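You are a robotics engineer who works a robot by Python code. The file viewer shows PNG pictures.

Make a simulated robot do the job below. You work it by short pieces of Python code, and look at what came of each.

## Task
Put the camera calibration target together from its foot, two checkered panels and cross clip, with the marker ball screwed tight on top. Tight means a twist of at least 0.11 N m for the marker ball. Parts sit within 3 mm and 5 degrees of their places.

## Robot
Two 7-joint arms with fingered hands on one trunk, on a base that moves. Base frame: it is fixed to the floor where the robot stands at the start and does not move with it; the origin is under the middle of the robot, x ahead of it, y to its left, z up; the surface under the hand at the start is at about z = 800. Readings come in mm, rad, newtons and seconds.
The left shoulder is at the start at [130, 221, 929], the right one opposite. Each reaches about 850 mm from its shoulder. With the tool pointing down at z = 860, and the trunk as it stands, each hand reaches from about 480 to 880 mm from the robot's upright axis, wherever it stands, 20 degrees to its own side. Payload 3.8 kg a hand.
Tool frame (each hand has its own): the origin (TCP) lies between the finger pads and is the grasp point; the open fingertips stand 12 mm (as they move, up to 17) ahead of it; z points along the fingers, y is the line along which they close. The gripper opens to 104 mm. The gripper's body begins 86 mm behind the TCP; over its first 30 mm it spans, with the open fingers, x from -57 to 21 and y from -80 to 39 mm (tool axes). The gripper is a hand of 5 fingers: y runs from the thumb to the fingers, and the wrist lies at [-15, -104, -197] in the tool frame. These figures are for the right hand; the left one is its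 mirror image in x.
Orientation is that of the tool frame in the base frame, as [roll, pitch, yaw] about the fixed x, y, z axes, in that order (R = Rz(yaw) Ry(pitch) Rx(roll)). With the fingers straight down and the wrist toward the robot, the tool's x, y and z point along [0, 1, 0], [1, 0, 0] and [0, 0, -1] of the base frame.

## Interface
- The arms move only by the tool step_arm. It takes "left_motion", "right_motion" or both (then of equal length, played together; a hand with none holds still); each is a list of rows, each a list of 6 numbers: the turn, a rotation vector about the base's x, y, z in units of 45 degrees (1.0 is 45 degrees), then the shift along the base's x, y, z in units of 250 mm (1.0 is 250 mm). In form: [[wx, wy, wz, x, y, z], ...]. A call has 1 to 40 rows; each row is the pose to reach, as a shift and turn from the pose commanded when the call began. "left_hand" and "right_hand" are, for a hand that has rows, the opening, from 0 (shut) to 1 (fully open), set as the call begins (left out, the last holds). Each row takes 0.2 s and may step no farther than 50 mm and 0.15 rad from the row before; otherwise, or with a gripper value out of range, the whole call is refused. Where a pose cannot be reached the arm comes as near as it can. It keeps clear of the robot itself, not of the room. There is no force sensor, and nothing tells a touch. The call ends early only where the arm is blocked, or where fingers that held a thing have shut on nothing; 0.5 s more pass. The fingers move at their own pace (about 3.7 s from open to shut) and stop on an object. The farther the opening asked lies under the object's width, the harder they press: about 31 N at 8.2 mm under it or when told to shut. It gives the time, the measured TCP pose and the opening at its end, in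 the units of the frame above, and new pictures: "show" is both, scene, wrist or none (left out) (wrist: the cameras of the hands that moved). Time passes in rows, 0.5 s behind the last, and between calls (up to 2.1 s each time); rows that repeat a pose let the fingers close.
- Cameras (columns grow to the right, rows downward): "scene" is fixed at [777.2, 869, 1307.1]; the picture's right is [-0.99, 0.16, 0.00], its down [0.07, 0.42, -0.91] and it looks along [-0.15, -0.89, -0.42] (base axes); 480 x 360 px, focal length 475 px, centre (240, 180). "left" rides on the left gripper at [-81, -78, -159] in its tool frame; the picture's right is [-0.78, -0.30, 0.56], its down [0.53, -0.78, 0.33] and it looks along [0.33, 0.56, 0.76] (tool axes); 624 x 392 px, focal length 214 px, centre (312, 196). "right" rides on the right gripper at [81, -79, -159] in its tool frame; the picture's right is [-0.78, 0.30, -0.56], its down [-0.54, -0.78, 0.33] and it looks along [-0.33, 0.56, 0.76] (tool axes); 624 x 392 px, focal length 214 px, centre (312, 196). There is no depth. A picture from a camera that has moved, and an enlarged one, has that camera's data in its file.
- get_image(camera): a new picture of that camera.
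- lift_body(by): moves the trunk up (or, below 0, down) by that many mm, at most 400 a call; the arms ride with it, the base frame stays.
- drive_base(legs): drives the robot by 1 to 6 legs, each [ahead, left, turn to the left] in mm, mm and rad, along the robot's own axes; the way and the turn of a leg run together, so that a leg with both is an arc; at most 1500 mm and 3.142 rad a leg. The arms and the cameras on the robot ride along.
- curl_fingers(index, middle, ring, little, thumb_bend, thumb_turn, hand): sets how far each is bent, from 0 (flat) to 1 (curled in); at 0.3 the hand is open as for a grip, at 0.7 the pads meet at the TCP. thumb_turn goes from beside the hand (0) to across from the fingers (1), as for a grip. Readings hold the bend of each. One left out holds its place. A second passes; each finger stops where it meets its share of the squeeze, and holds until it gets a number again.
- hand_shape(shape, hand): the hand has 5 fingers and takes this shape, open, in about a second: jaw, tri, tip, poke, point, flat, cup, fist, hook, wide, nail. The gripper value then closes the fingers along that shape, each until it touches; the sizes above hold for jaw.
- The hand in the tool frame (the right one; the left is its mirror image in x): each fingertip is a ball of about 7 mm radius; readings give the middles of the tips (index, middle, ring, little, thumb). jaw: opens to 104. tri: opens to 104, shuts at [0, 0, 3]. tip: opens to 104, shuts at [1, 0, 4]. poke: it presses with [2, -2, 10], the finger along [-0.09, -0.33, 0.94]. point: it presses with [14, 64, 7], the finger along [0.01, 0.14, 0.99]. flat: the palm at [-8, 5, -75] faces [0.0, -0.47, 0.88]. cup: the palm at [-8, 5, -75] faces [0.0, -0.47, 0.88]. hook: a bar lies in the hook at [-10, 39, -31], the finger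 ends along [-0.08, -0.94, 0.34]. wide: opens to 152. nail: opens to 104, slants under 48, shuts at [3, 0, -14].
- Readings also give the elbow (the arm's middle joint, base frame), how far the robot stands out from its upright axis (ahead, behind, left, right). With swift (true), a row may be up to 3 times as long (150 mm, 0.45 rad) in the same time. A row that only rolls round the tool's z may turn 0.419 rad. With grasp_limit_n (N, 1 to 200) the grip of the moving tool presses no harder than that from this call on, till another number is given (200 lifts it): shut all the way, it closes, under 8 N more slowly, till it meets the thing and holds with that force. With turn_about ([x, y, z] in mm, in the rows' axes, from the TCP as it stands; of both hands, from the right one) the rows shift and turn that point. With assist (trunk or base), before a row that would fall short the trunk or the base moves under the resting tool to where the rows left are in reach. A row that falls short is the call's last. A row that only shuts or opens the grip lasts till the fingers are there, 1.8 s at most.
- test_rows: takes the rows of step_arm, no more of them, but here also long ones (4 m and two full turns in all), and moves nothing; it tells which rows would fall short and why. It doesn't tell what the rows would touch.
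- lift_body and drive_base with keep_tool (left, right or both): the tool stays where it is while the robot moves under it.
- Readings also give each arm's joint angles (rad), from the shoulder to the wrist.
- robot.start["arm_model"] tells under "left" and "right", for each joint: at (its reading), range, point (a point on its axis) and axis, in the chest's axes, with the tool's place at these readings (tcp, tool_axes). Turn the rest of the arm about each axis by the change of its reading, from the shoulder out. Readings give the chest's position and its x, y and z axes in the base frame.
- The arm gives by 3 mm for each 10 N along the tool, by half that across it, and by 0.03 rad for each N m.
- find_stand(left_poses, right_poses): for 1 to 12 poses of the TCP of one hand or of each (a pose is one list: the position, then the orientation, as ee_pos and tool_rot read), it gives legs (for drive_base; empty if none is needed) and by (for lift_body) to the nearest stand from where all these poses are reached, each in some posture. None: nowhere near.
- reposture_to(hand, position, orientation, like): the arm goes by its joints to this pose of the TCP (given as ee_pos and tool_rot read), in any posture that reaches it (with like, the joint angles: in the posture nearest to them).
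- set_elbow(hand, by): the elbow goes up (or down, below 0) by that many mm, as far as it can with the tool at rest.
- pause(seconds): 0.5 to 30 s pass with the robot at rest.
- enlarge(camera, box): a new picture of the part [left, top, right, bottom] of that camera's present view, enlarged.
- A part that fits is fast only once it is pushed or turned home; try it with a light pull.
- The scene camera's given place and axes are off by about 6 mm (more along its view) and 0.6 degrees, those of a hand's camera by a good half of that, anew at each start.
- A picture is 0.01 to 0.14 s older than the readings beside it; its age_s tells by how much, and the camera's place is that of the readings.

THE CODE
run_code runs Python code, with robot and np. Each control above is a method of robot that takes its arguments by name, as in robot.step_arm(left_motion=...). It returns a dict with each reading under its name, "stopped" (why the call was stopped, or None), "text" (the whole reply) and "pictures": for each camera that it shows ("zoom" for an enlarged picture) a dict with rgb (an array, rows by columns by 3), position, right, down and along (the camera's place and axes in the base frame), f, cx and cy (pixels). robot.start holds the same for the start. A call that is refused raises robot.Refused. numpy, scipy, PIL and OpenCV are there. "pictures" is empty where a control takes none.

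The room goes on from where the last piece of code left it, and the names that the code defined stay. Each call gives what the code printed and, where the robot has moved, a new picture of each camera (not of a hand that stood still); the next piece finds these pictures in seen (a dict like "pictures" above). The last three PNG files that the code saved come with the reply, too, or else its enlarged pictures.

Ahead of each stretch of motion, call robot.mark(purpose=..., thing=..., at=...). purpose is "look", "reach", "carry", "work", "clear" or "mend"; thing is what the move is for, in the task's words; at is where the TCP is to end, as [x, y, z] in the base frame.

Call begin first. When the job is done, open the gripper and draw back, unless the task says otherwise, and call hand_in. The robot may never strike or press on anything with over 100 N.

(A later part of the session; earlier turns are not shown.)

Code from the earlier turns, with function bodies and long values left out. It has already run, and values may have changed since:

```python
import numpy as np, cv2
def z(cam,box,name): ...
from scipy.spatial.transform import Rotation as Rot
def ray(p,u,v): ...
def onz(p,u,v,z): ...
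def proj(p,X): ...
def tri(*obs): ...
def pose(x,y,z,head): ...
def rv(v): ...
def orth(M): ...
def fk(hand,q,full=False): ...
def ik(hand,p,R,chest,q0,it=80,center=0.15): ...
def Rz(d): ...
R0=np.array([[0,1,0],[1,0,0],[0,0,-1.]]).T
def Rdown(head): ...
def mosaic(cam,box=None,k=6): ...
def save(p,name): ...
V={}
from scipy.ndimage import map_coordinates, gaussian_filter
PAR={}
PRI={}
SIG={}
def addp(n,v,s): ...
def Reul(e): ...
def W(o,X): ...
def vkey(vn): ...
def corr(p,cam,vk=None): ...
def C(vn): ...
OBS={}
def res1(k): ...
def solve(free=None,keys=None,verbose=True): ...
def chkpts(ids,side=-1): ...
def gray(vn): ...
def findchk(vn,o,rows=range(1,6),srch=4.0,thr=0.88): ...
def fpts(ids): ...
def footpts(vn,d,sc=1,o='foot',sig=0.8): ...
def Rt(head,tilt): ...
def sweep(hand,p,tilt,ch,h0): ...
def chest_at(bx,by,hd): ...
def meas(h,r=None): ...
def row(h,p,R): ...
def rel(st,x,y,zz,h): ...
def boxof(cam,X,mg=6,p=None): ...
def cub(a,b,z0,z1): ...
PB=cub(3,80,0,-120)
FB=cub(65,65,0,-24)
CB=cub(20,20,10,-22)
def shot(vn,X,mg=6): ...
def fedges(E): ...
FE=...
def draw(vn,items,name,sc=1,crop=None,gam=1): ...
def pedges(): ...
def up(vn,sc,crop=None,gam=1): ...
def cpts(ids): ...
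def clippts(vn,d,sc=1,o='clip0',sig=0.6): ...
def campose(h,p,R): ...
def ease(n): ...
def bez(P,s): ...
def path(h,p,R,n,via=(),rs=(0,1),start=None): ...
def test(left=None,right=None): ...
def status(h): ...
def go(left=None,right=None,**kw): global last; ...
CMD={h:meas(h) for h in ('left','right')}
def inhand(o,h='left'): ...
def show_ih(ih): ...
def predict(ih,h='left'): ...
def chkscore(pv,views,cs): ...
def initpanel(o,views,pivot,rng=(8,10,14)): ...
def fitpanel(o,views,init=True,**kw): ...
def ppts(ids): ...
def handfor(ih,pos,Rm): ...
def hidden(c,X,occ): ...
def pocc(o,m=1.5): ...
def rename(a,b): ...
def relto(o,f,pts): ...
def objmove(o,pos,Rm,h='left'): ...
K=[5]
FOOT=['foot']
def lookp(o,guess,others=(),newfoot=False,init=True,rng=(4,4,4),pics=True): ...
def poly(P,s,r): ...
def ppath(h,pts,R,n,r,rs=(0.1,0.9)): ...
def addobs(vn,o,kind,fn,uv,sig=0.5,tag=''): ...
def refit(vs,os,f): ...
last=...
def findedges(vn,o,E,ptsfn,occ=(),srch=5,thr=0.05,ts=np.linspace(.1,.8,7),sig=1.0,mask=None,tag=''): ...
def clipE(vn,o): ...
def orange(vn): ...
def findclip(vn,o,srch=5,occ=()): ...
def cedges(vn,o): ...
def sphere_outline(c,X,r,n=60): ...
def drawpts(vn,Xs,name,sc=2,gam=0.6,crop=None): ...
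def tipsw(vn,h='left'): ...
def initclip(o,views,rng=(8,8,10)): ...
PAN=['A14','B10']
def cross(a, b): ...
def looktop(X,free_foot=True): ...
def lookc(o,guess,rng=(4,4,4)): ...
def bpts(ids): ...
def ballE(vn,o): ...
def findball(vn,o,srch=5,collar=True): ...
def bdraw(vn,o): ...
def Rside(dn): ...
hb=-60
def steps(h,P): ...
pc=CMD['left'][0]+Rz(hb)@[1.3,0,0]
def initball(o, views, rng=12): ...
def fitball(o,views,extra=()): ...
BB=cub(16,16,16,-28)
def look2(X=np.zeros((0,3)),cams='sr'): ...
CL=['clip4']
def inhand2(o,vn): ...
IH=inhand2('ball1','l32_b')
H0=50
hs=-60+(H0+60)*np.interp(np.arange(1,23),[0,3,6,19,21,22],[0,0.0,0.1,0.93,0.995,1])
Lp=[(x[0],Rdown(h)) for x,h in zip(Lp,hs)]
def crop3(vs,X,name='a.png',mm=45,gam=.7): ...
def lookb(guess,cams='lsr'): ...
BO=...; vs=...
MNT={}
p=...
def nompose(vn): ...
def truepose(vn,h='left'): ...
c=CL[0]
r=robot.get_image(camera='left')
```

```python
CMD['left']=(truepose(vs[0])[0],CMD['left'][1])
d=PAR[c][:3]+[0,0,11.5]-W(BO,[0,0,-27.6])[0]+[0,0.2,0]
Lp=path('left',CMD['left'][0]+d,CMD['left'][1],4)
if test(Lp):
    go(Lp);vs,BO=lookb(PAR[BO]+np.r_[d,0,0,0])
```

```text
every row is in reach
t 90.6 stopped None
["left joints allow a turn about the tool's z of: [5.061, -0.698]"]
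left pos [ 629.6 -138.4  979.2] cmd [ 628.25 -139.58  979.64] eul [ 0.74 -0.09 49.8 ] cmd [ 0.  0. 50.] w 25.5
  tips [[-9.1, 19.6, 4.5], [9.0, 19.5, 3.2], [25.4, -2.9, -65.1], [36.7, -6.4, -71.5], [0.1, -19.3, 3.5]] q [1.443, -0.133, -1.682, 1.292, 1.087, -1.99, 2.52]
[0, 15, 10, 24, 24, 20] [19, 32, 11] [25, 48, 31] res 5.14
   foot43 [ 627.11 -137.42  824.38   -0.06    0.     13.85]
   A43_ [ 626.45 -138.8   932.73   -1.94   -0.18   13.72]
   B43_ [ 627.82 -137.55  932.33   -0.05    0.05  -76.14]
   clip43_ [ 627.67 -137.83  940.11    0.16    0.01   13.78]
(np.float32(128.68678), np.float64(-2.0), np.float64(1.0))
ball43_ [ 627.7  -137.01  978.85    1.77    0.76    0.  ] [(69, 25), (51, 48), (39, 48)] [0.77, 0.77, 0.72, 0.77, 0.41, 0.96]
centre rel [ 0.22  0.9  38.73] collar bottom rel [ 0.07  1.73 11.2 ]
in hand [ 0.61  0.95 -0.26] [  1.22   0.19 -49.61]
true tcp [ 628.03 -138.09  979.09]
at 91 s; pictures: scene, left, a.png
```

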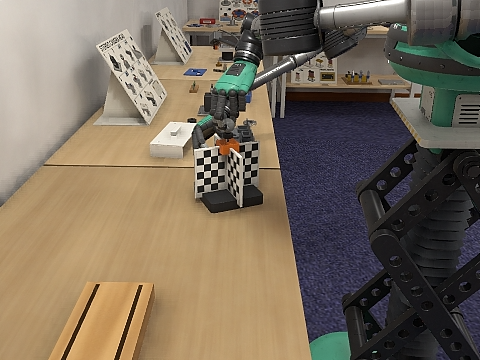

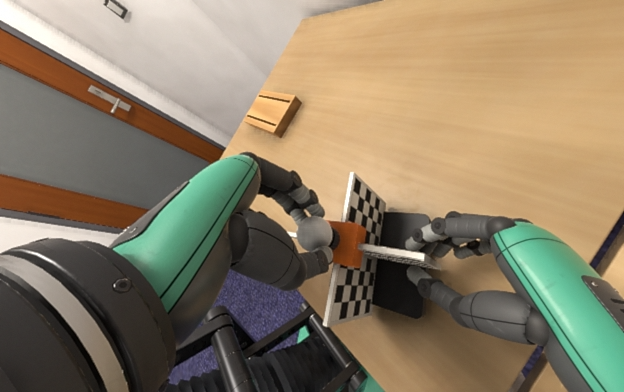

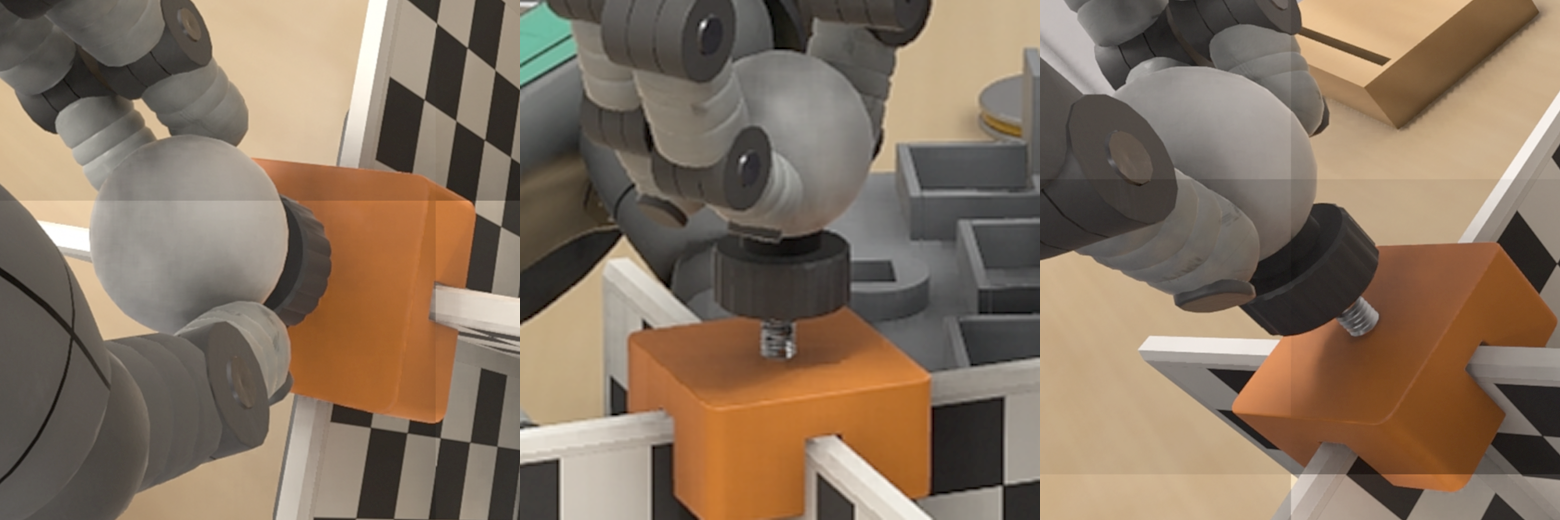

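```python
_findchk=findchk
def findchk(vn,o,**kw):
    OBS.pop((vn,o,'pt',''),None)
    d=(C(vn)['position']-W(o,[0,0,-60])[0])@Reul(PAR[o][3:])
    if abs(d[0])/np.linalg.norm(d)<0.13: return 0
    return _findchk(vn,o,**kw)
for k in [k for k in OBS if k[0] in('l42_P','l43_P') and k[1][0]=='A']: del OBS[k]
PAR['A43_']=PAR['A42_'].copy();solve(verbose=False)
c=CL[0];Rc=Reul(PAR[c][3:]);print(PAR['A43_'],PAR[BO],(PAR[BO][:3]-PAR[c][:3])@Rc,(W(BO,[0,0,-27.6])[0]-PAR[c][:3])@Rc)
CMD['left']=truepose(vs[0]);print(Rot.from_matrix(CMD['left'][1]@R0.T).as_euler('xyz',degrees=True))
R1=Rdown(49.5);dR=R1@CMD['left'][1].T
bot=W(BO,[0,0,-27.6])[0];bot=0.7*bot+0.3*(PAR[BO][:3]-[0,0,27.6])
p1=PAR[c][:3]+[0,0,10]+dR@(CMD['left'][0]-bot)
P1=path('left',p1,R1,2);P2=path('left',p1-[0,0,6],R1,3,start=P1[-1])
robot.mark(purpose='carry',thing='marker ball',at=list(P2[-1][0]))
if test(P1+P2):
    go(P1+P2);vs,BO=lookb(np.r_[PAR[c][:3]+[0,0,33],0,0,0])
```

```text
[ 627.56 -137.37  932.39   -0.03    0.13   13.74] [ 627.58 -137.01  978.96    1.82    0.61    0.  ] [ 0.14  0.77 38.78] [ 0.05  1.67 11.19]
[ 0.75 -0.14 49.61]
every row is in reach
t 92.1 stopped None
["left joints allow a turn about the tool's z of: [2.269, -0.698]"]
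left pos [ 629.5 -140.1  972.6] cmd [ 627.95 -139.19  972.06] eul [ 0.06  0.03 49.86] cmd [-0.   0.  49.5] w 25.5
  tips [[-9.1, 19.6, 4.5], [9.0, 19.5, 3.2], [25.4, -2.9, -65.1], [36.7, -6.4, -71.5], [0.1, -19.3, 3.5]] q [1.433, -0.133, -1.688, 1.292, 1.075, -1.976, 2.531]
[0, 15, 10, 24, 21, 20] [19, 34, 11] [25, 46, 42] res 0.75
   foot44 [ 627.18 -137.38  824.38   -0.06   -0.     13.96]
   A44_ [ 627.45 -137.38  932.41   -0.01    0.07   13.74]
   B44_ [ 627.82 -137.63  932.34   -0.      0.15  -76.09]
   clip44_ [ 627.51 -138.02  940.4     0.06    0.25   13.87]
(np.float32(130.55074), np.float64(2.0), np.float64(0.0))
ball44_ [ 627.6  -138.49  972.71    1.07    0.21    0.  ] [(67, 28), (52, 50), (41, 46)] [0.71, 0.38, 0.79, 1.15, 0.72, 0.77]
centre rel [-0.17 -0.43 32.32] collar bottom rel [-0.03  0.06  4.77]
in hand [ 0.65  1.01 -0.29] [  1.07   0.15 -49.61]
true tcp [ 627.94 -139.63  973.  ]
at 92 s; pictures: scene, left, a.png
```

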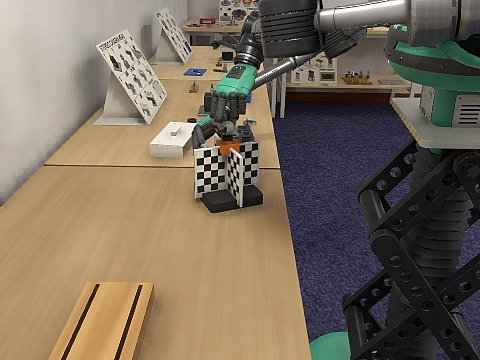

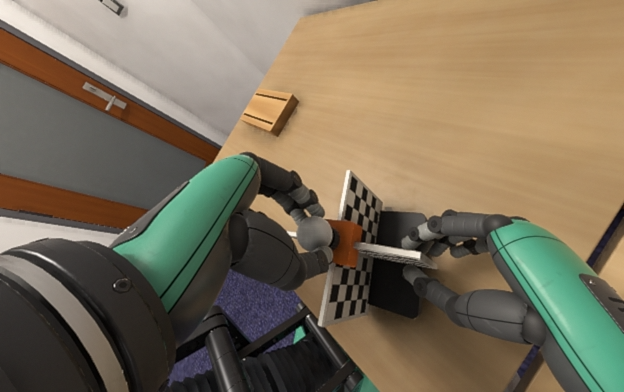

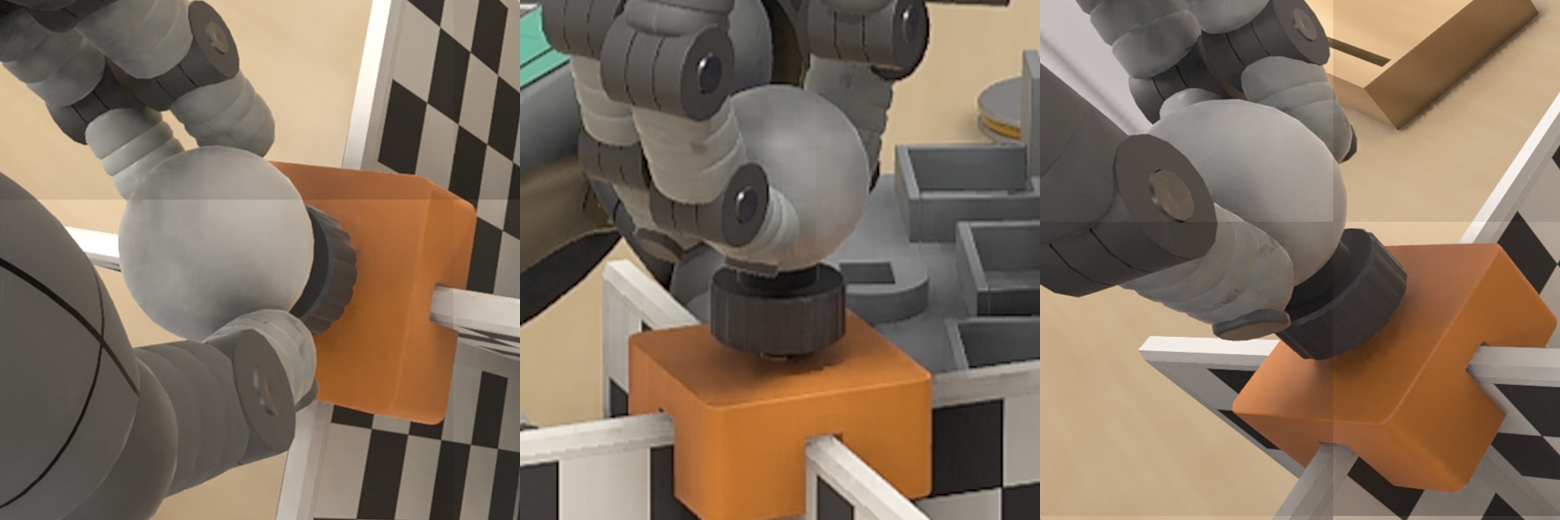

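```python
robot.mark(purpose='work',thing='marker ball',at=list(CMD['left'][0]-[0,0,4]))
go(path('left',CMD['left'][0]-[0,0,4],CMD['left'][1],3))
vs,BO=lookb(np.r_[PAR[c][:3]+[0,0,30],0,0,0])
```

```text
t 93.1 stopped None
["left joints allow a turn about the tool's z of: [2.269, -0.698]"]
left pos [ 629.2 -138.6  973.3] cmd [ 627.95 -139.19  968.06] eul [-0.29  0.21 49.8 ] cmd [-0.   0.  49.5] w 26.0
  tips [[-9.1, 19.6, 4.5], [9.0, 19.5, 3.2], [25.4, -2.9, -65.1], [36.7, -6.4, -71.5], [0.4, -19.6, 1.8]] q [1.429, -0.134, -1.689, 1.288, 1.07, -1.972, 2.529]
[0, 15, 10, 24, 22, 20] [18, 27, 12] [24, 46, 37] res 0.52
   foot45 [ 627.23 -137.53  824.33   -0.06   -0.     13.79]
   A45_ [ 627.57 -137.67  932.24    0.08    0.11   13.76]
   B45_ [ 627.88 -137.98  932.26   -0.02    0.21  -76.1 ]
   clip45_ [ 627.65 -138.32  940.04    0.16   -0.01   13.65]
(np.float32(130.34077), np.float64(0.0), np.float64(1.0))
ball45_ [ 627.74 -138.59  972.4     0.73    0.2     0.  ] [(67, 24), (57, 47), (40, 46)] [0.44, 0.39, 0.71, 0.92, 0.61, 0.72]
centre rel [ 0.03 -0.2  32.36] collar bottom rel [0.02 0.09 4.81]
in hand [0.83 1.13 0.47] [  0.8    0.22 -49.62]
true tcp [ 628.06 -139.95  971.94]
at 93 s; pictures: scene, a.png
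```

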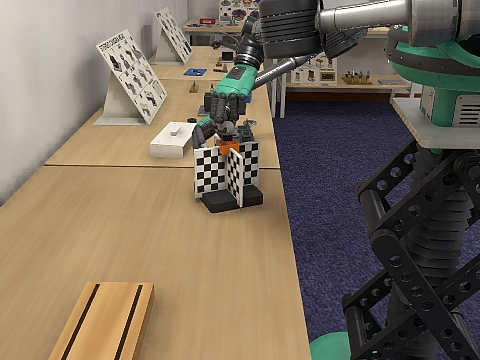

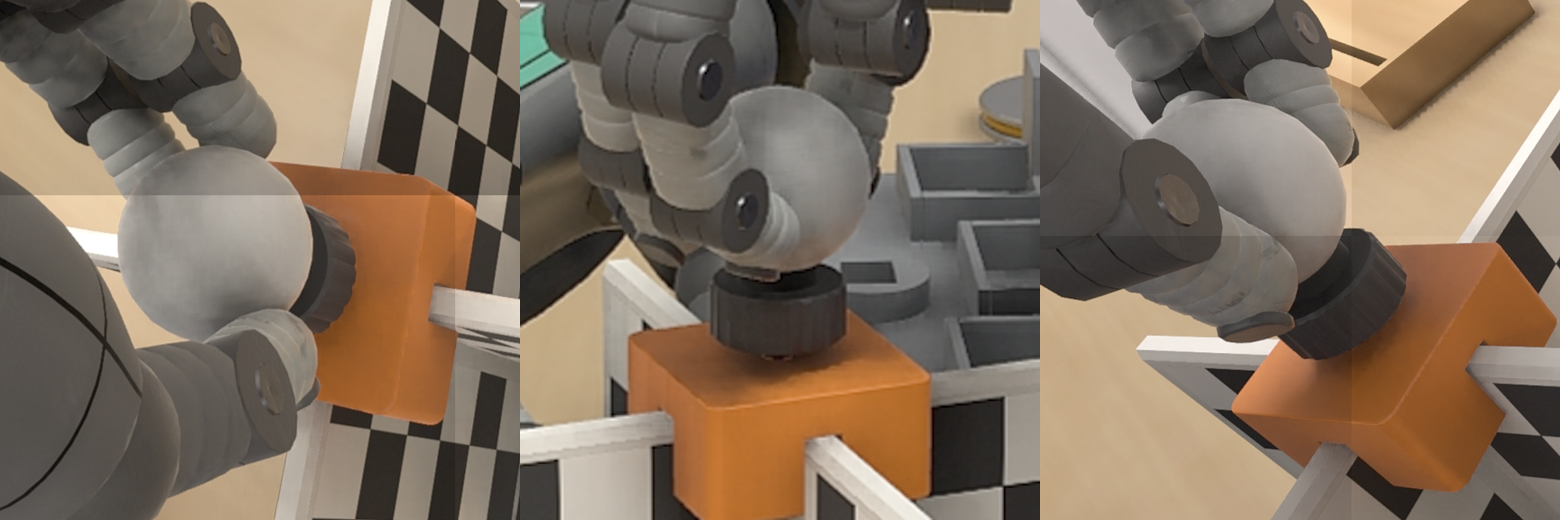

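```python
AX=np.array([627.7,-137.8]);ih=np.array([0.6,0.8,0])
HD=[49.5]
def turn(h1,z1,n,zprof=None,hold=0,dry=False,**kw):
    global last
    p0,Rc=CMD['left'];h0=HD[0]
    v=np.ones(n);v[:2]=(.35,.75);v[-2:]=(.7,.3);s=np.r_[np.zeros(hold),np.cumsum(v)/v.sum()]
    e0=p0[:2]-(AX-(Rz(h0)@ih)[:2]);rows=[];P=[]
    for i,u in enumerate(s):
        h=h0+(h1-h0)*u;zz=p0[2]+(z1-p0[2])*u if zprof is None else zprof(u)
        p=np.r_[AX-(Rz(h)@ih)[:2]+e0*max(0,1-2*u),zz];P.append(p)
        rows.append([0,0,(h-h0)/45,*((p-p0)/250)])
    t=robot.test_rows(left_motion=rows)['text'].split('\n')[0];print(t)
    if dry or not t.startswith('every'): return False
    last=robot.step_arm(left_motion=rows,**kw);print('t',last['time'],'stopped',last['stopped'],[l for l in last['text'].split('\n') if l.split(':')[0] not in robot.start])
    assert not last['stopped']
    CMD['left']=(P[-1],Rz(h1-h0)@Rc);HD[0]=h1;status('left');return True
robot.mark(purpose='work',thing='marker ball',at=[*AX,971.5])
if turn(-190,968.8,30,zprof=lambda u:np.interp(u,[0,0.15,1],[968.06,969.3,968.8])):
    vs,BO=lookb(PAR[BO]*[1,1,1,0,0,0])
```

```text
every row is in reach
t 99.4 stopped None ["left joints allow a turn about the tool's z of: [0.873, -1.745]"]
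left pos [ 629.4 -136.9  972.1] cmd [ 628.43 -137.12  968.8 ] eul [  0.     0.03 170.71] cmd [  0.   0. 170.] w 25.4
  tips [[-8.1, 19.6, 4.1], [9.6, 20.3, 4.0], [25.4, -2.9, -65.1], [36.7, -6.4, -71.5], [-0.3, -20.4, 2.8]] q [1.433, -0.164, -1.637, 0.675, 2.021, -1.794, -2.168]
[25, 15, 10, 15, 25, 20] [24, 32, 13] [19, 41, 31] res 0.69
   foot46 [ 627.28 -137.57  824.34   -0.07   -0.01   13.83]
   A46_ [ 627.84 -138.69  932.21    0.15   -0.03   13.58]
   B46_ [ 627.99 -138.98  932.3     0.01    0.7   -76.25]
   clip46_ [ 627.83 -138.86  940.07   -0.02    0.23   12.51]
(np.float32(134.53378), np.float64(-1.0), np.float64(1.0))
ball46_ [ 627.85 -138.96  971.74    0.04    0.11    0.  ] [(65, 27), (69, 49), (50, 50)] [0.8, 0.41, 0.86, 0.27, 0.74, 1.3]
centre rel [-0.14 -0.12 31.67] collar bottom rel [-0.07 -0.08  4.11]
in hand [0.94 1.24 0.15] [  -0.08   -0.02 -170.61]
true tcp [ 628.98 -137.89  971.58]
at 99 s; pictures: scene, left, a.png
```

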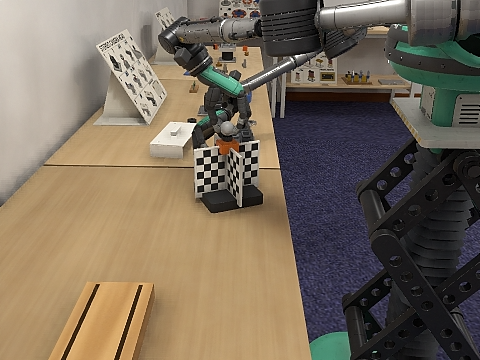

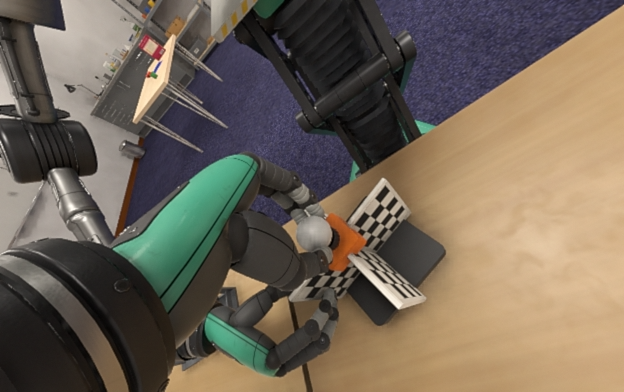

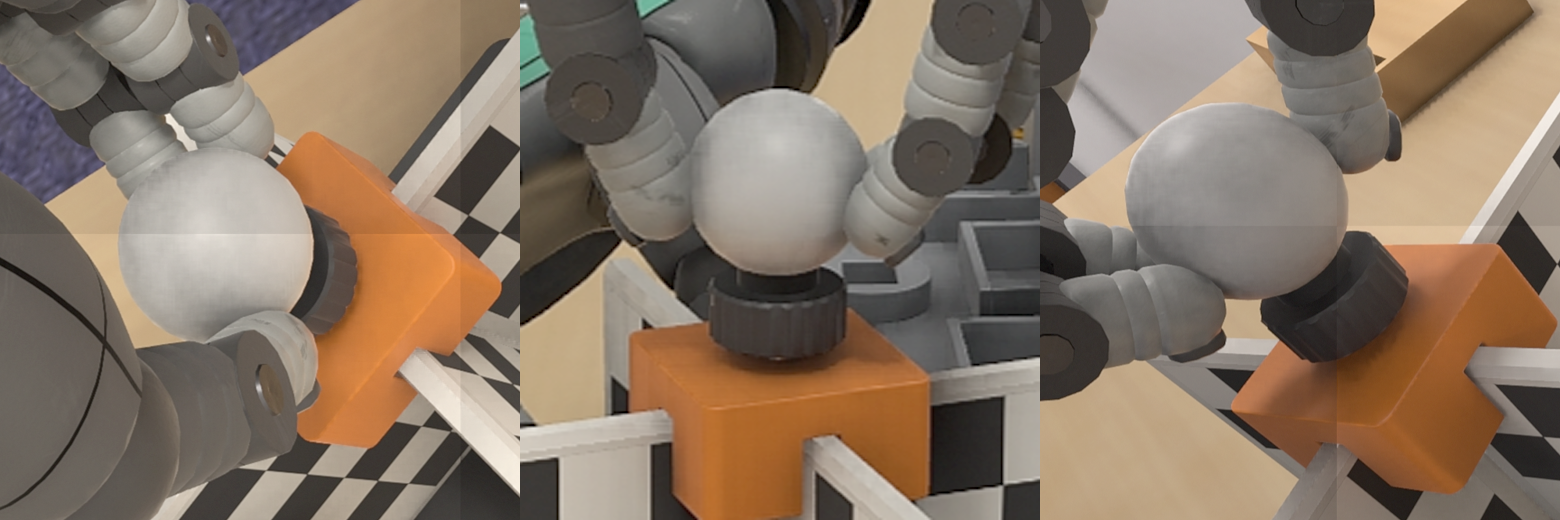

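```python
def back(h1,z1,n=None):
    global last
    p0,Rc=CMD['left'];h0=HD[0];p1=np.r_[AX-(Rz(h1)@ih)[:2],z1]
    n=n or int(abs(h1-h0)/16+3)
    v=np.ones(n);v[:2]=(.3,.7);v[-2:]=(.65,.25);s=np.cumsum(v)/v.sum()
    rows=[[0,0,0,*((p1-p0)/250*a)] for a in (0.2,0.5,1)]+[[0,0,(h1-h0)*u/45,*((p1-p0)/250)] for u in s]
    t=robot.test_rows(left_motion=rows)['text'].split('\n')[0];print(t);assert t.startswith('every')
    robot.mark(purpose='work',thing='marker ball',at=list(p1))
    last=robot.step_arm(left_motion=rows,left_hand=0.47);print('t',last['time'],'stopped',last['stopped']);assert not last['stopped']
    CMD['left']=(p1,Rz(h1-h0)@Rc);HD[0]=h1;status('left')
AX=np.array([627.6,-137.4]);ih=np.array([0.7,0.9,0])
back(49.5,974.0)
vs,BO=lookb(PAR[BO]*[1,1,1,0,0,0])
```

```text
every row is in reach
t 103.7 stopped None
left pos [ 629.1 -138.5  973.9] cmd [ 627.83 -138.52  974.  ] eul [-0.23  0.09 49.74] cmd [-0.   0.  49.5] w 48.5
  tips [[-9.1, 32.0, 4.0], [8.6, 31.1, 4.2], [25.4, -7.7, -55.2], [37.3, -8.4, -62.2], [-0.4, -31.4, 3.2]] q [1.419, -0.129, -1.674, 1.297, 1.052, -1.988, 2.529]
[0, 15, 9, 24, 25, 20] [18, 37, 12] [26, 41, 32] res 0.6
   foot47 [ 627.17 -137.53  824.33   -0.07   -0.01   13.91]
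   A47_ [ 627.76 -138.76  932.26    0.02    0.01   13.55]
   B47_ [ 628.02 -138.97  932.28   -0.02    0.64  -76.31]
   clip47_ [ 627.59 -139.1   940.09   -0.36   -0.06   13.42]
(np.float32(129.87701), np.float64(1.0), np.float64(0.0))
ball47_ [ 627.68 -139.34  971.73    0.85   -0.08    0.  ] [(77, 32), (57, 49), (48, 44)] [0.4, 0.74, 1.09, 1.08, 0.72, 1.09]
centre rel [ 0.06 -0.45 31.64] collar bottom rel [0.16 0.11 4.09]
in hand [-0.11  0.81 -1.25] [  0.93   0.08 -49.7 ]
true tcp [ 628.37 -139.78  972.99]
at 104 s; pictures: scene, left, a.png
```

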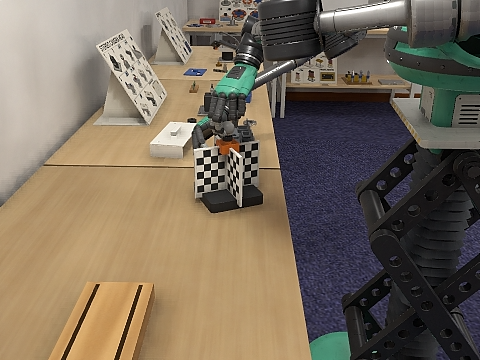

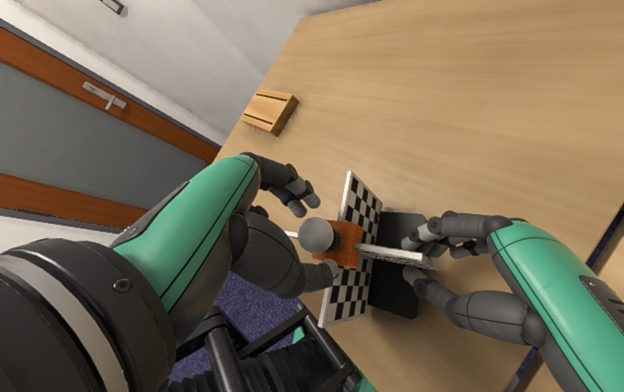

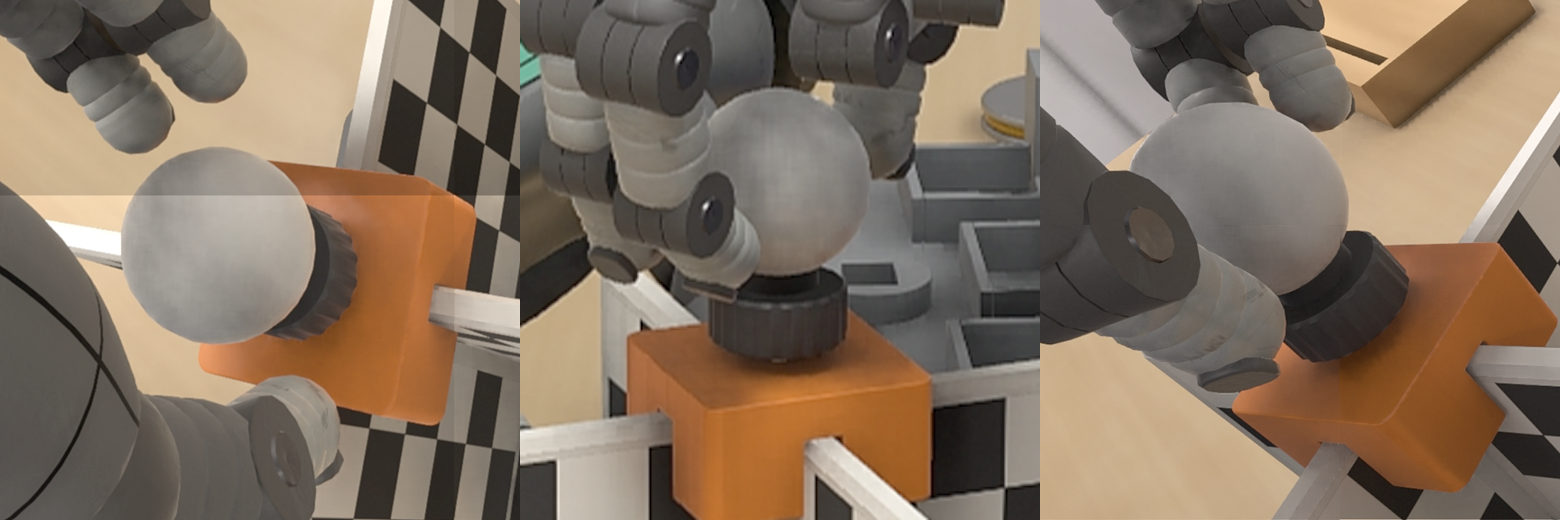

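```python
def stroke(h1=-190,n=30,**kw):
    z0=CMD['left'][0][2];dz=(HD[0]-h1)/360
    robot.mark(purpose='work',thing='marker ball',at=[*AX,z0-1.2-dz])
    return turn(h1,None,n,zprof=lambda u:np.interp(u,[0,0.08,1],[z0,z0-1.2,z0-1.2-dz]),hold=4,left_hand=0.2,**kw)
if stroke(): vs,BO=lookb(PAR[BO]*[1,1,1,0,0,0])
```

```text
every row is in reach
t 111.6 stopped None ["left joints allow a turn about the tool's z of: [0.873, -1.745]"]
left pos [ 630.1 -137.5  972.7] cmd [ 628.45 -136.64  972.13] eul [ -0.34   0.21 170.19] cmd [  0.   0. 170.] w 26.3
  tips [[-9.4, 19.0, 4.8], [8.9, 19.8, 2.6], [24.4, -5.7, -64.9], [36.8, -6.2, -70.9], [-0.3, -19.6, 2.5]] q [1.436, -0.164, -1.641, 0.679, 2.018, -1.796, -2.168]
[25, 15, 10, 15, 25, 21] [25, 30, 13] [19, 41, 31] res 0.73
   foot48 [ 627.28 -137.52  824.37   -0.08   -0.01   13.87]
   A48_ [ 627.43 -137.93  932.29    0.09   -0.06   13.47]
   B48_ [ 627.36 -137.73  932.36    0.      0.08  -76.36]
   clip48_ [ 627.31 -137.63  940.13   -0.      0.15   12.43]
(np.float32(134.75307), np.float64(-1.0), np.float64(1.0))
ball48_ [ 627.4  -137.73  971.18   -0.11    0.4     0.  ] [(67, 23), (62, 50), (47, 50)] [0.76, 0.38, 1.47, 0.77, 0.74, 1.12]
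centre rel [-0.02 -0.11 31.05] collar bottom rel [-0.14 -0.12  3.5 ]
in hand [ 1.36  0.73 -0.86] [  -0.55    0.63 -169.98]
true tcp [ 628.86 -137.25  972.05]
at 112 s; pictures: scene, left, a.png
```

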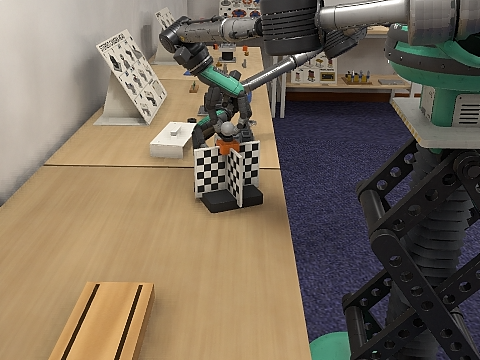

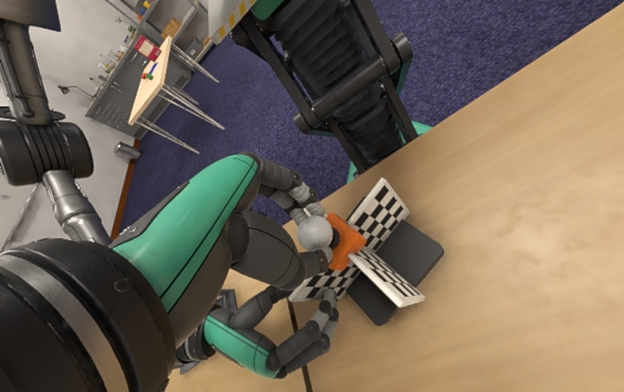

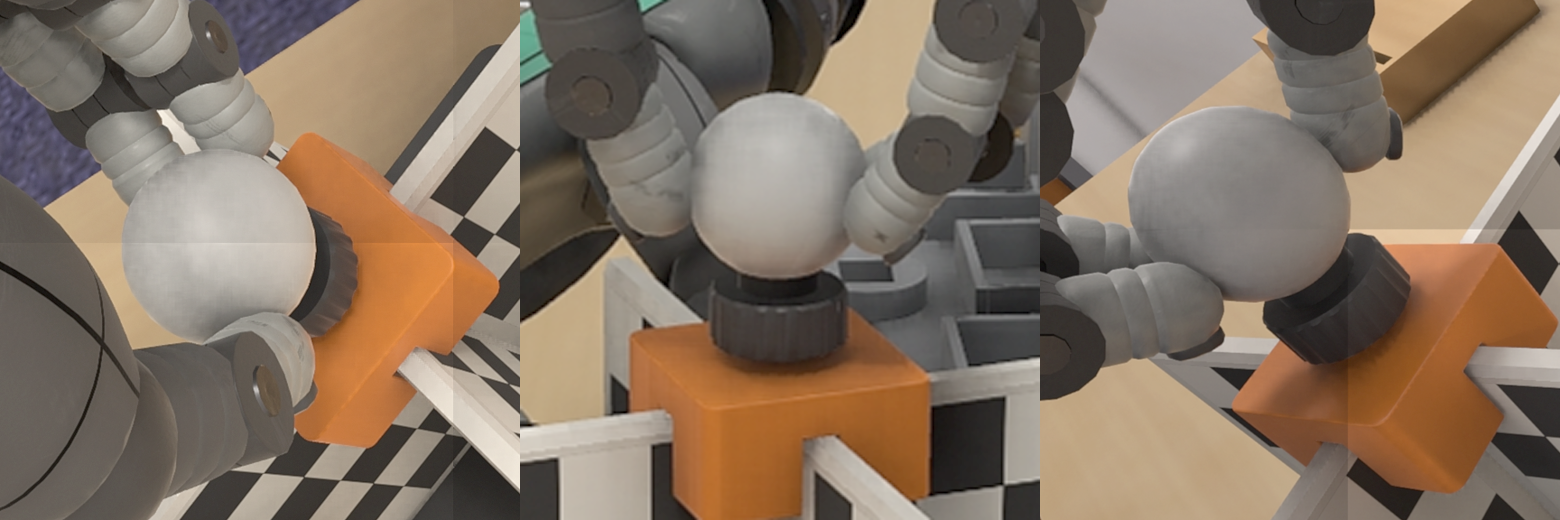

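```python
def height(): return ((PAR[BO][:3]-PAR[CL[0]][:3])@Reul(PAR[CL[0]][3:]))[2]
HIST=[32.35,31.66,height()]
for i in range(3):
    back(49.5,PAR[BO][2]+2.8)
    if not stroke(): break
    vs,BO=lookb(PAR[BO]*[1,1,1,0,0,0]-[0,0,.6,0,0,0]);HIST.append(height())
    if HIST[-2]-HIST[-1]<0.45 or abs(PAR[PAN[0]][5]-13.6)>1: break
print(np.array(HIST))
```

```text
every row is in reach
t 117.1 stopped None
left pos [ 629.5 -138.7  974.5] cmd [ 627.83 -138.52  973.98] eul [-0.57  0.32 50.14] cmd [-0.   0.  49.5] w 48.5
  tips [[-9.2, 31.5, 3.8], [8.6, 30.8, 4.3], [25.0, -7.1, -54.8], [36.8, -8.5, -61.9], [0.6, -31.9, 3.3]] q [1.395, -0.126, -1.648, 1.295, 1.018, -2.002, 2.52]
every row is in reach
t 124.8 stopped None ["left joints allow a turn about the tool's z of: [0.873, -1.745]"]
left pos [ 629.  -137.   973.6] cmd [ 628.45 -136.64  972.11] eul [  0.    -0.26 170.19] cmd [  0.   0. 170.] w 26.1
  tips [[-8.9, 18.3, 4.2], [7.9, 19.7, 3.3], [25.3, -4.9, -65.1], [37.7, -6.2, -70.9], [-1.6, -20.0, 3.6]] q [1.447, -0.164, -1.662, 0.675, 2.049, -1.792, -2.178]
[25, 15, 10, 15, 25, 21] [24, 29, 12] [19, 41, 32] res 0.79
   foot49 [ 627.31 -137.44  824.38   -0.08   -0.02   13.92]
   A49_ [ 627.42 -138.41  932.31    0.13   -0.14   13.51]
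   B49_ [ 627.51 -138.85  932.4     0.01    0.72  -76.3 ]
   clip49_ [ 627.42 -138.73  940.19   -0.07    0.2    12.53]
(np.float32(133.40916), np.float64(-4.0), np.float64(1.0))
ball49_ [ 627.44 -138.83  970.56   -0.16    0.3     0.  ] [(58, 29), (63, 50), (56, 50)] [0.76, 0.38, 1.0, 0.41, 0.77, 1.45]
centre rel [-0.11 -0.15 30.37] collar bottom rel [-0.17 -0.15  2.81]
in hand [ 1.    1.54 -2.29] [  -0.22   -0.04 -169.98]
true tcp [ 628.7  -137.49  972.85]
every row is in reach
t 130.3 stopped None
left pos [ 628.7 -137.9  974.8] cmd [ 627.83 -138.52  973.36] eul [-0.46  0.09 49.86] cmd [-0.   0.  49.5] w 48.7
  tips [[-8.9, 31.3, 4.1], [9.1, 32.5, 4.1], [25.7, -7.6, -55.0], [37.2, -8.0, -61.9], [0.2, -31.5, 2.7]] q [1.401, -0.124, -1.66, 1.299, 1.03, -1.995, 2.524]
every row is in reach
t 138.3 stopped None ["left joints allow a turn about the tool's z of: [0.873, -1.745]"]
left pos [ 628.5 -135.4  972.9] cmd [ 628.45 -136.64  971.5 ] eul [ -0.34   0.15 170.42] cmd [  0.   0. 170.] w 26.1
  tips [[-9.1, 19.6, 3.1], [9.0, 19.4, 3.0], [24.7, -3.4, -65.1], [37.2, -5.6, -71.2], [-0.1, -19.4, 2.4]] q [1.436, -0.162, -1.648, 0.682, 2.025, -1.791, -2.169]
[25, 15, 10, 15, 25, 21] [24, 30, 12] [17, 41, 31] res 0.59
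   foot50 [ 627.34 -137.45  824.4    -0.08   -0.02   13.91]
   A50_ [ 627.43 -138.04  932.31    0.1    -0.12   13.54]
   B50_ [ 627.49 -137.88  932.4     0.03    0.21  -76.29]
   clip50_ [ 627.36 -137.83  940.2    -0.03    0.29   12.53]
(np.float32(134.74956), np.float64(-1.0), np.float64(1.0))
ball50_ [ 627.43 -137.89  969.88   -0.17    0.19   -0.  ] [(65, 28), (64, 48), (53, 50)] [0.71, 0.34, 1.0, 0.74, 0.72, 1.18]
centre rel [-0.09 -0.1  29.68] collar bottom rel [-0.06 -0.14  2.13]
in hand [ 1.23  1.32 -2.26] [  -0.49    0.45 -170.1 ]
true tcp [ 628.86 -136.82  972.16]
every row is in reach
t 143.7 stopped None
left pos [ 629.3 -139.   973. ] cmd [ 627.83 -138.52  972.68] eul [-0.23  0.44 50.03] cmd [-0.   0.  49.5] w 49.1
  tips [[-9.1, 30.7, 3.7], [9.5, 31.4, 5.2], [24.9, -6.7, -55.0], [36.7, -9.8, -62.1], [0.2, -33.5, 2.7]] q [1.391, -0.126, -1.644, 1.295, 1.016, -2.002, 2.517]
every row is in reach
t 151.5 stopped None ["left joints allow a turn about the tool's z of: [0.873, -1.745]"]
left pos [ 630.3 -138.3  972.9] cmd [ 628.45 -136.64  970.82] eul [  0.11   0.32 170.08] cmd [  0.   0. 170.] w 26.3
  tips [[-8.8, 19.2, 3.5], [8.9, 19.6, 2.9], [27.1, -3.4, -66.3], [36.9, -5.7, -70.8], [-0.9, -20.1, 3.1]] q [1.445, -0.162, -1.66, 0.682, 2.04, -1.785, -2.178]
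[24, 15, 10, 15, 25, 20] [24, 33, 14] [19, 41, 32] res 0.75
   foot51 [ 627.25 -137.53  824.43   -0.09   -0.02   13.81]
   A51_ [ 628.01 -138.54  932.15    0.15    0.18   13.48]
   B51_ [ 627.7  -139.11  932.26    0.03    0.75  -76.31]
   clip51_ [ 628.02 -138.84  940.01   -0.04    0.17   12.5 ]
(np.float32(132.10243), np.float64(0.0), np.float64(1.0))
ball51_ [ 627.98 -138.99  969.03   -0.16    0.13   -0.  ] [(64, 27), (60, 50), (49, 50)] [0.73, 0.74, 1.46, 1.1, 0.74, 1.46]
centre rel [-0.15 -0.16 29.02] collar bottom rel [-0.15 -0.2   1.46]
in hand [ 1.28  1.   -2.26] [  -0.3     0.31 -170.02]
true tcp [ 629.4  -138.23  971.3 ]
[32.35 31.66 31.05 30.37 29.68 29.02]
at 152 s; pictures: scene, a.png
```

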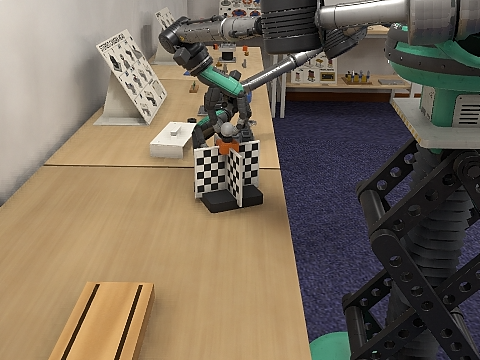

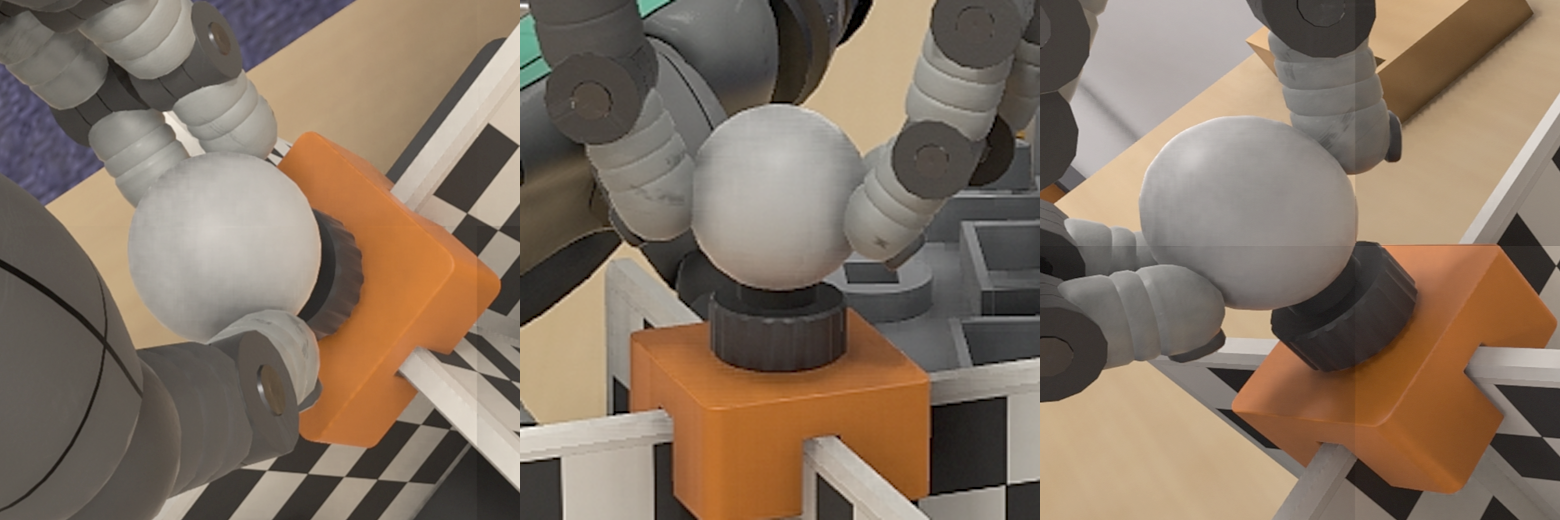

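```python
def unwrap(vn,o,rc=11.8):
    c=C(vn);X=PAR[o][:3];a0=np.degrees(np.arctan2(*(c['position']-X)[1::-1]));a=np.round(a0)+np.arange(-70,70,0.25);zz=np.arange(10.5,-1,-.1)
    P=X+np.stack([rc*np.cos(np.radians(a))[None]+0*zz[:,None],rc*np.sin(np.radians(a))[None]+0*zz[:,None],zz[:,None]-27.6+0*a[None]],-1)
    q=proj(c,P.reshape(-1,3))-.5
    return a,map_coordinates(gray(vn),[q[:,1],q[:,0]],order=1).reshape(P.shape[:2])
back(49.5,PAR[BO][2]+2.6)
if stroke(grasp_limit_n=10):
    vs,BO=lookb(PAR[BO]*[1,1,1,0,0,0]-[0,0,.6,0,0,0]);HIST.append(height())
print(np.array(HIST))
ims=[]
for k in (45,46,48,49,50,51,52):
    a,u=unwrap('r%d_P'%k,'ball%d_'%k);a2,u2=unwrap('s%d_P'%k,'ball%d_'%k);ims.append(np.clip(np.hstack([u,u2])*4,0,255))
print(a[0],a2[0]);save(np.vstack(ims).astype(np.uint8),'b.png')
```

```text
every row is in reach
t 157.1 stopped None
left pos [ 628.6 -138.8  971.9] cmd [ 627.83 -138.52  971.63] eul [-0.23  0.26 50.09] cmd [-0.   0.  49.5] w 48.5
  tips [[-8.3, 31.0, 4.3], [8.6, 31.7, 4.2], [25.1, -7.8, -55.8], [35.9, -7.7, -61.5], [-1.0, -31.9, 3.7]] q [1.396, -0.127, -1.655, 1.295, 1.025, -1.998, 2.522]
every row is in reach
t 164.8 stopped None ["left joints allow a turn about the tool's z of: [0.873, -1.745]"]
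left pos [ 628.7 -137.7  971.1] cmd [ 628.45 -136.64  969.76] eul [ -0.17  -0.15 170.53] cmd [  0.   0. 170.] w 26.7
  tips [[-9.1, 19.6, 3.8], [9.0, 18.6, 3.5], [25.7, -4.8, -65.1], [37.0, -5.3, -71.4], [-0.7, -21.2, 3.5]] q [1.433, -0.162, -1.644, 0.677, 2.026, -1.791, -2.168]
[24, 15, 10, 15, 25, 20] [24, 30, 11] [19, 36, 36] res 0.47
   foot52 [ 627.31 -137.4   824.44   -0.09   -0.02   13.87]
   A52_ [ 627.75 -137.74  932.3     0.12    0.09   13.45]
   B52_ [ 627.49 -137.54  932.4     0.02    0.05  -76.35]
   clip52_ [ 627.63 -137.39  940.19   -0.24    0.28   12.2 ]
(np.float32(132.80074), np.float64(-1.0), np.float64(1.0))
ball52_ [ 627.65 -137.42  968.58   -0.3     0.41   -0.  ] [(68, 23), (64, 50), (52, 40)] [1.08, 0.38, 1.11, 0.98, 0.74, 1.05]
centre rel [-0.13 -0.15 28.39] collar bottom rel [-0.22 -0.13  0.84]
in hand [ 0.83  0.22 -1.35] [  -0.59    0.18 -170.52]
true tcp [ 628.5  -137.34  969.93]
[32.35 31.66 31.05 30.37 29.68 29.02 28.39]
-173.0 12.0
at 165 s; pictures: scene, a.png, b.png
```

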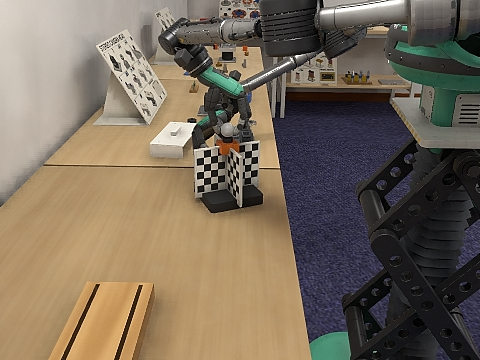

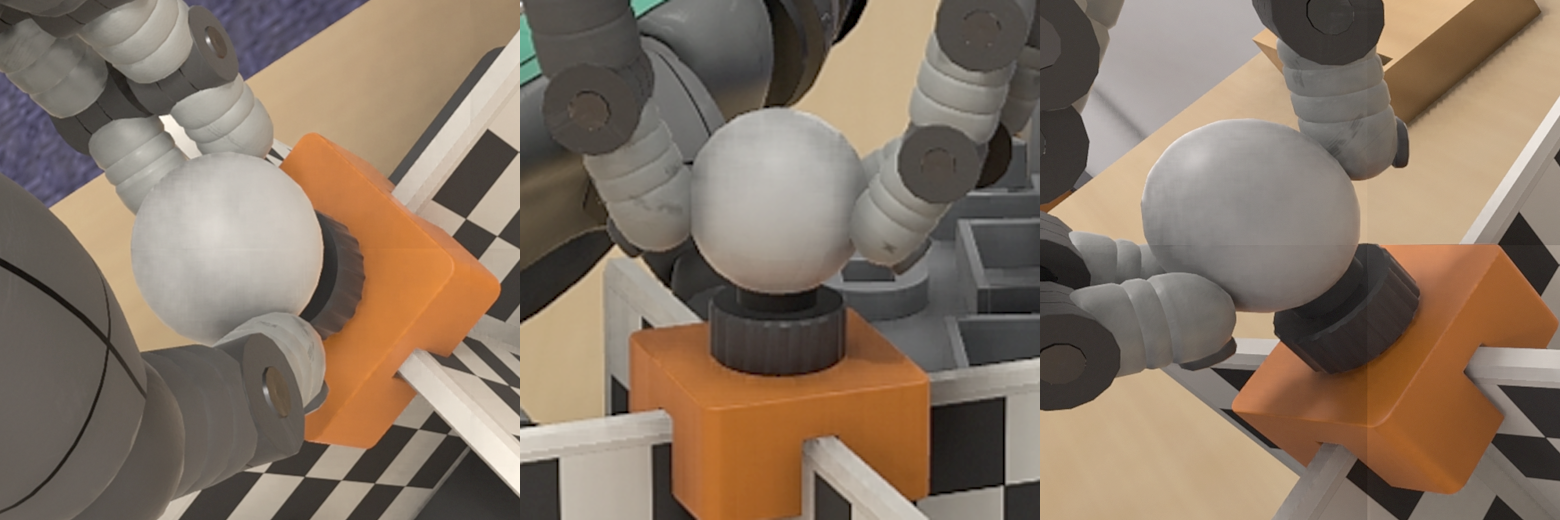

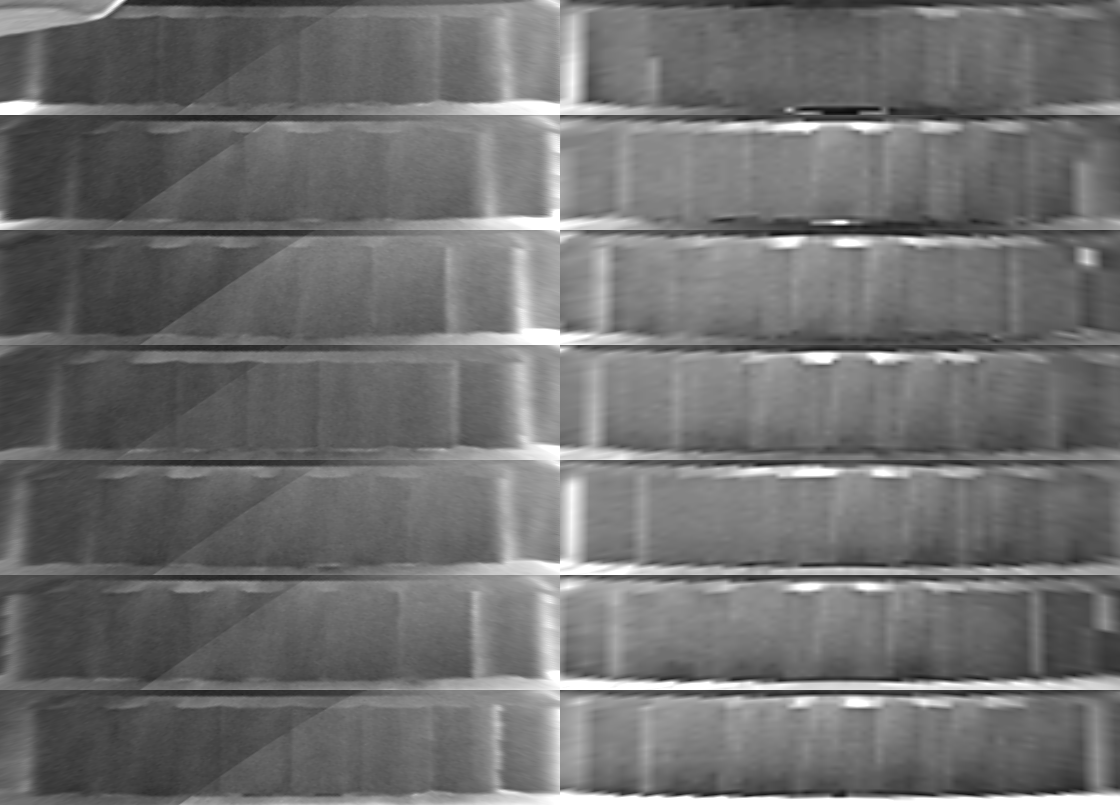

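```python
robot.mark(purpose='work',thing='marker ball',at=list(CMD['left'][0]))
if turn(-202,CMD['left'][0][2],5):
    vs,BO=lookb(PAR[BO]*[1,1,1,0,0,0]);HIST.append(height())
def ribs(ks,name='b.png'):
    ims=[]
    for k in ks:
        a,u=unwrap('r%d_P'%k,'ball%d_'%k);a2,u2=unwrap('s%d_P'%k,'ball%d_'%k);ims.append(np.clip((np.hstack([u,u2])-10)*6,0,255));print(a[0],a2[0])
    save(np.vstack(ims).astype(np.uint8),name)
ribs([52,53])
for k in (46,48,49,50,51,52,53): print(k,Rot.from_matrix(truepose('l%d_P'%k)[1]@R0.T).as_euler('xyz',degrees=True))
```

```text
every row is in reach
t 166.1 stopped None ["left joints allow a turn about the tool's z of: [0.698, -1.92]"]
left pos [ 629.5 -137.8  970.5] cmd [ 628.59 -136.83  969.76] eul [ -0.23  -0.15 158.45] cmd [  0.  -0. 158.] w 26.6
  tips [[-9.1, 19.6, 3.8], [9.1, 19.6, 3.4], [25.7, -4.8, -65.1], [37.0, -5.3, -71.4], [-1.9, -19.8, 2.7]] q [1.436, -0.271, -1.672, 0.538, 1.96, -1.894, -2.393]
[25, 15, 10, 0, 25, 20] [26, 34, 13] [20, 41, 26] res 0.76
   foot53 [ 627.21 -137.57  824.43   -0.1    -0.03   13.81]
   A53_ [ 627.8  -137.77  932.27    0.13    0.21   13.39]
   B53_ [ 627.56 -137.52  932.31   -0.05   -0.04  -76.44]
   clip53_ [ 627.73 -137.31  940.1     0.07    0.24   12.45]
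(np.float32(135.46829), np.float64(-5.0), np.float64(1.0))
ball53_ [ 627.93 -137.38  968.49   -0.54    0.64    0.  ] [(62, 23), (55, 50), (48, 50)] [0.4, 0.37, 1.29, 0.7, 0.38, 1.11]
centre rel [ 0.06 -0.09 28.39] collar bottom rel [-0.18 -0.3   0.84]
in hand [ 0.99  0.11 -1.38] [  -0.81    0.57 -158.27]
true tcp [ 628.89 -137.65  969.87]
-173.0 12.0
-173.0 12.0
46 [ -0.09  -0.15 170.61]
48 [ -0.48   0.15 169.97]
49 [ -0.    -0.34 169.98]
50 [ -0.36   0.2  170.09]
51 [ -0.16   0.15 170.02]
52 [ -0.25  -0.27 170.52]
53 [ -0.23  -0.17 158.27]
at 166 s; pictures: scene, left, a.png, b.png
```

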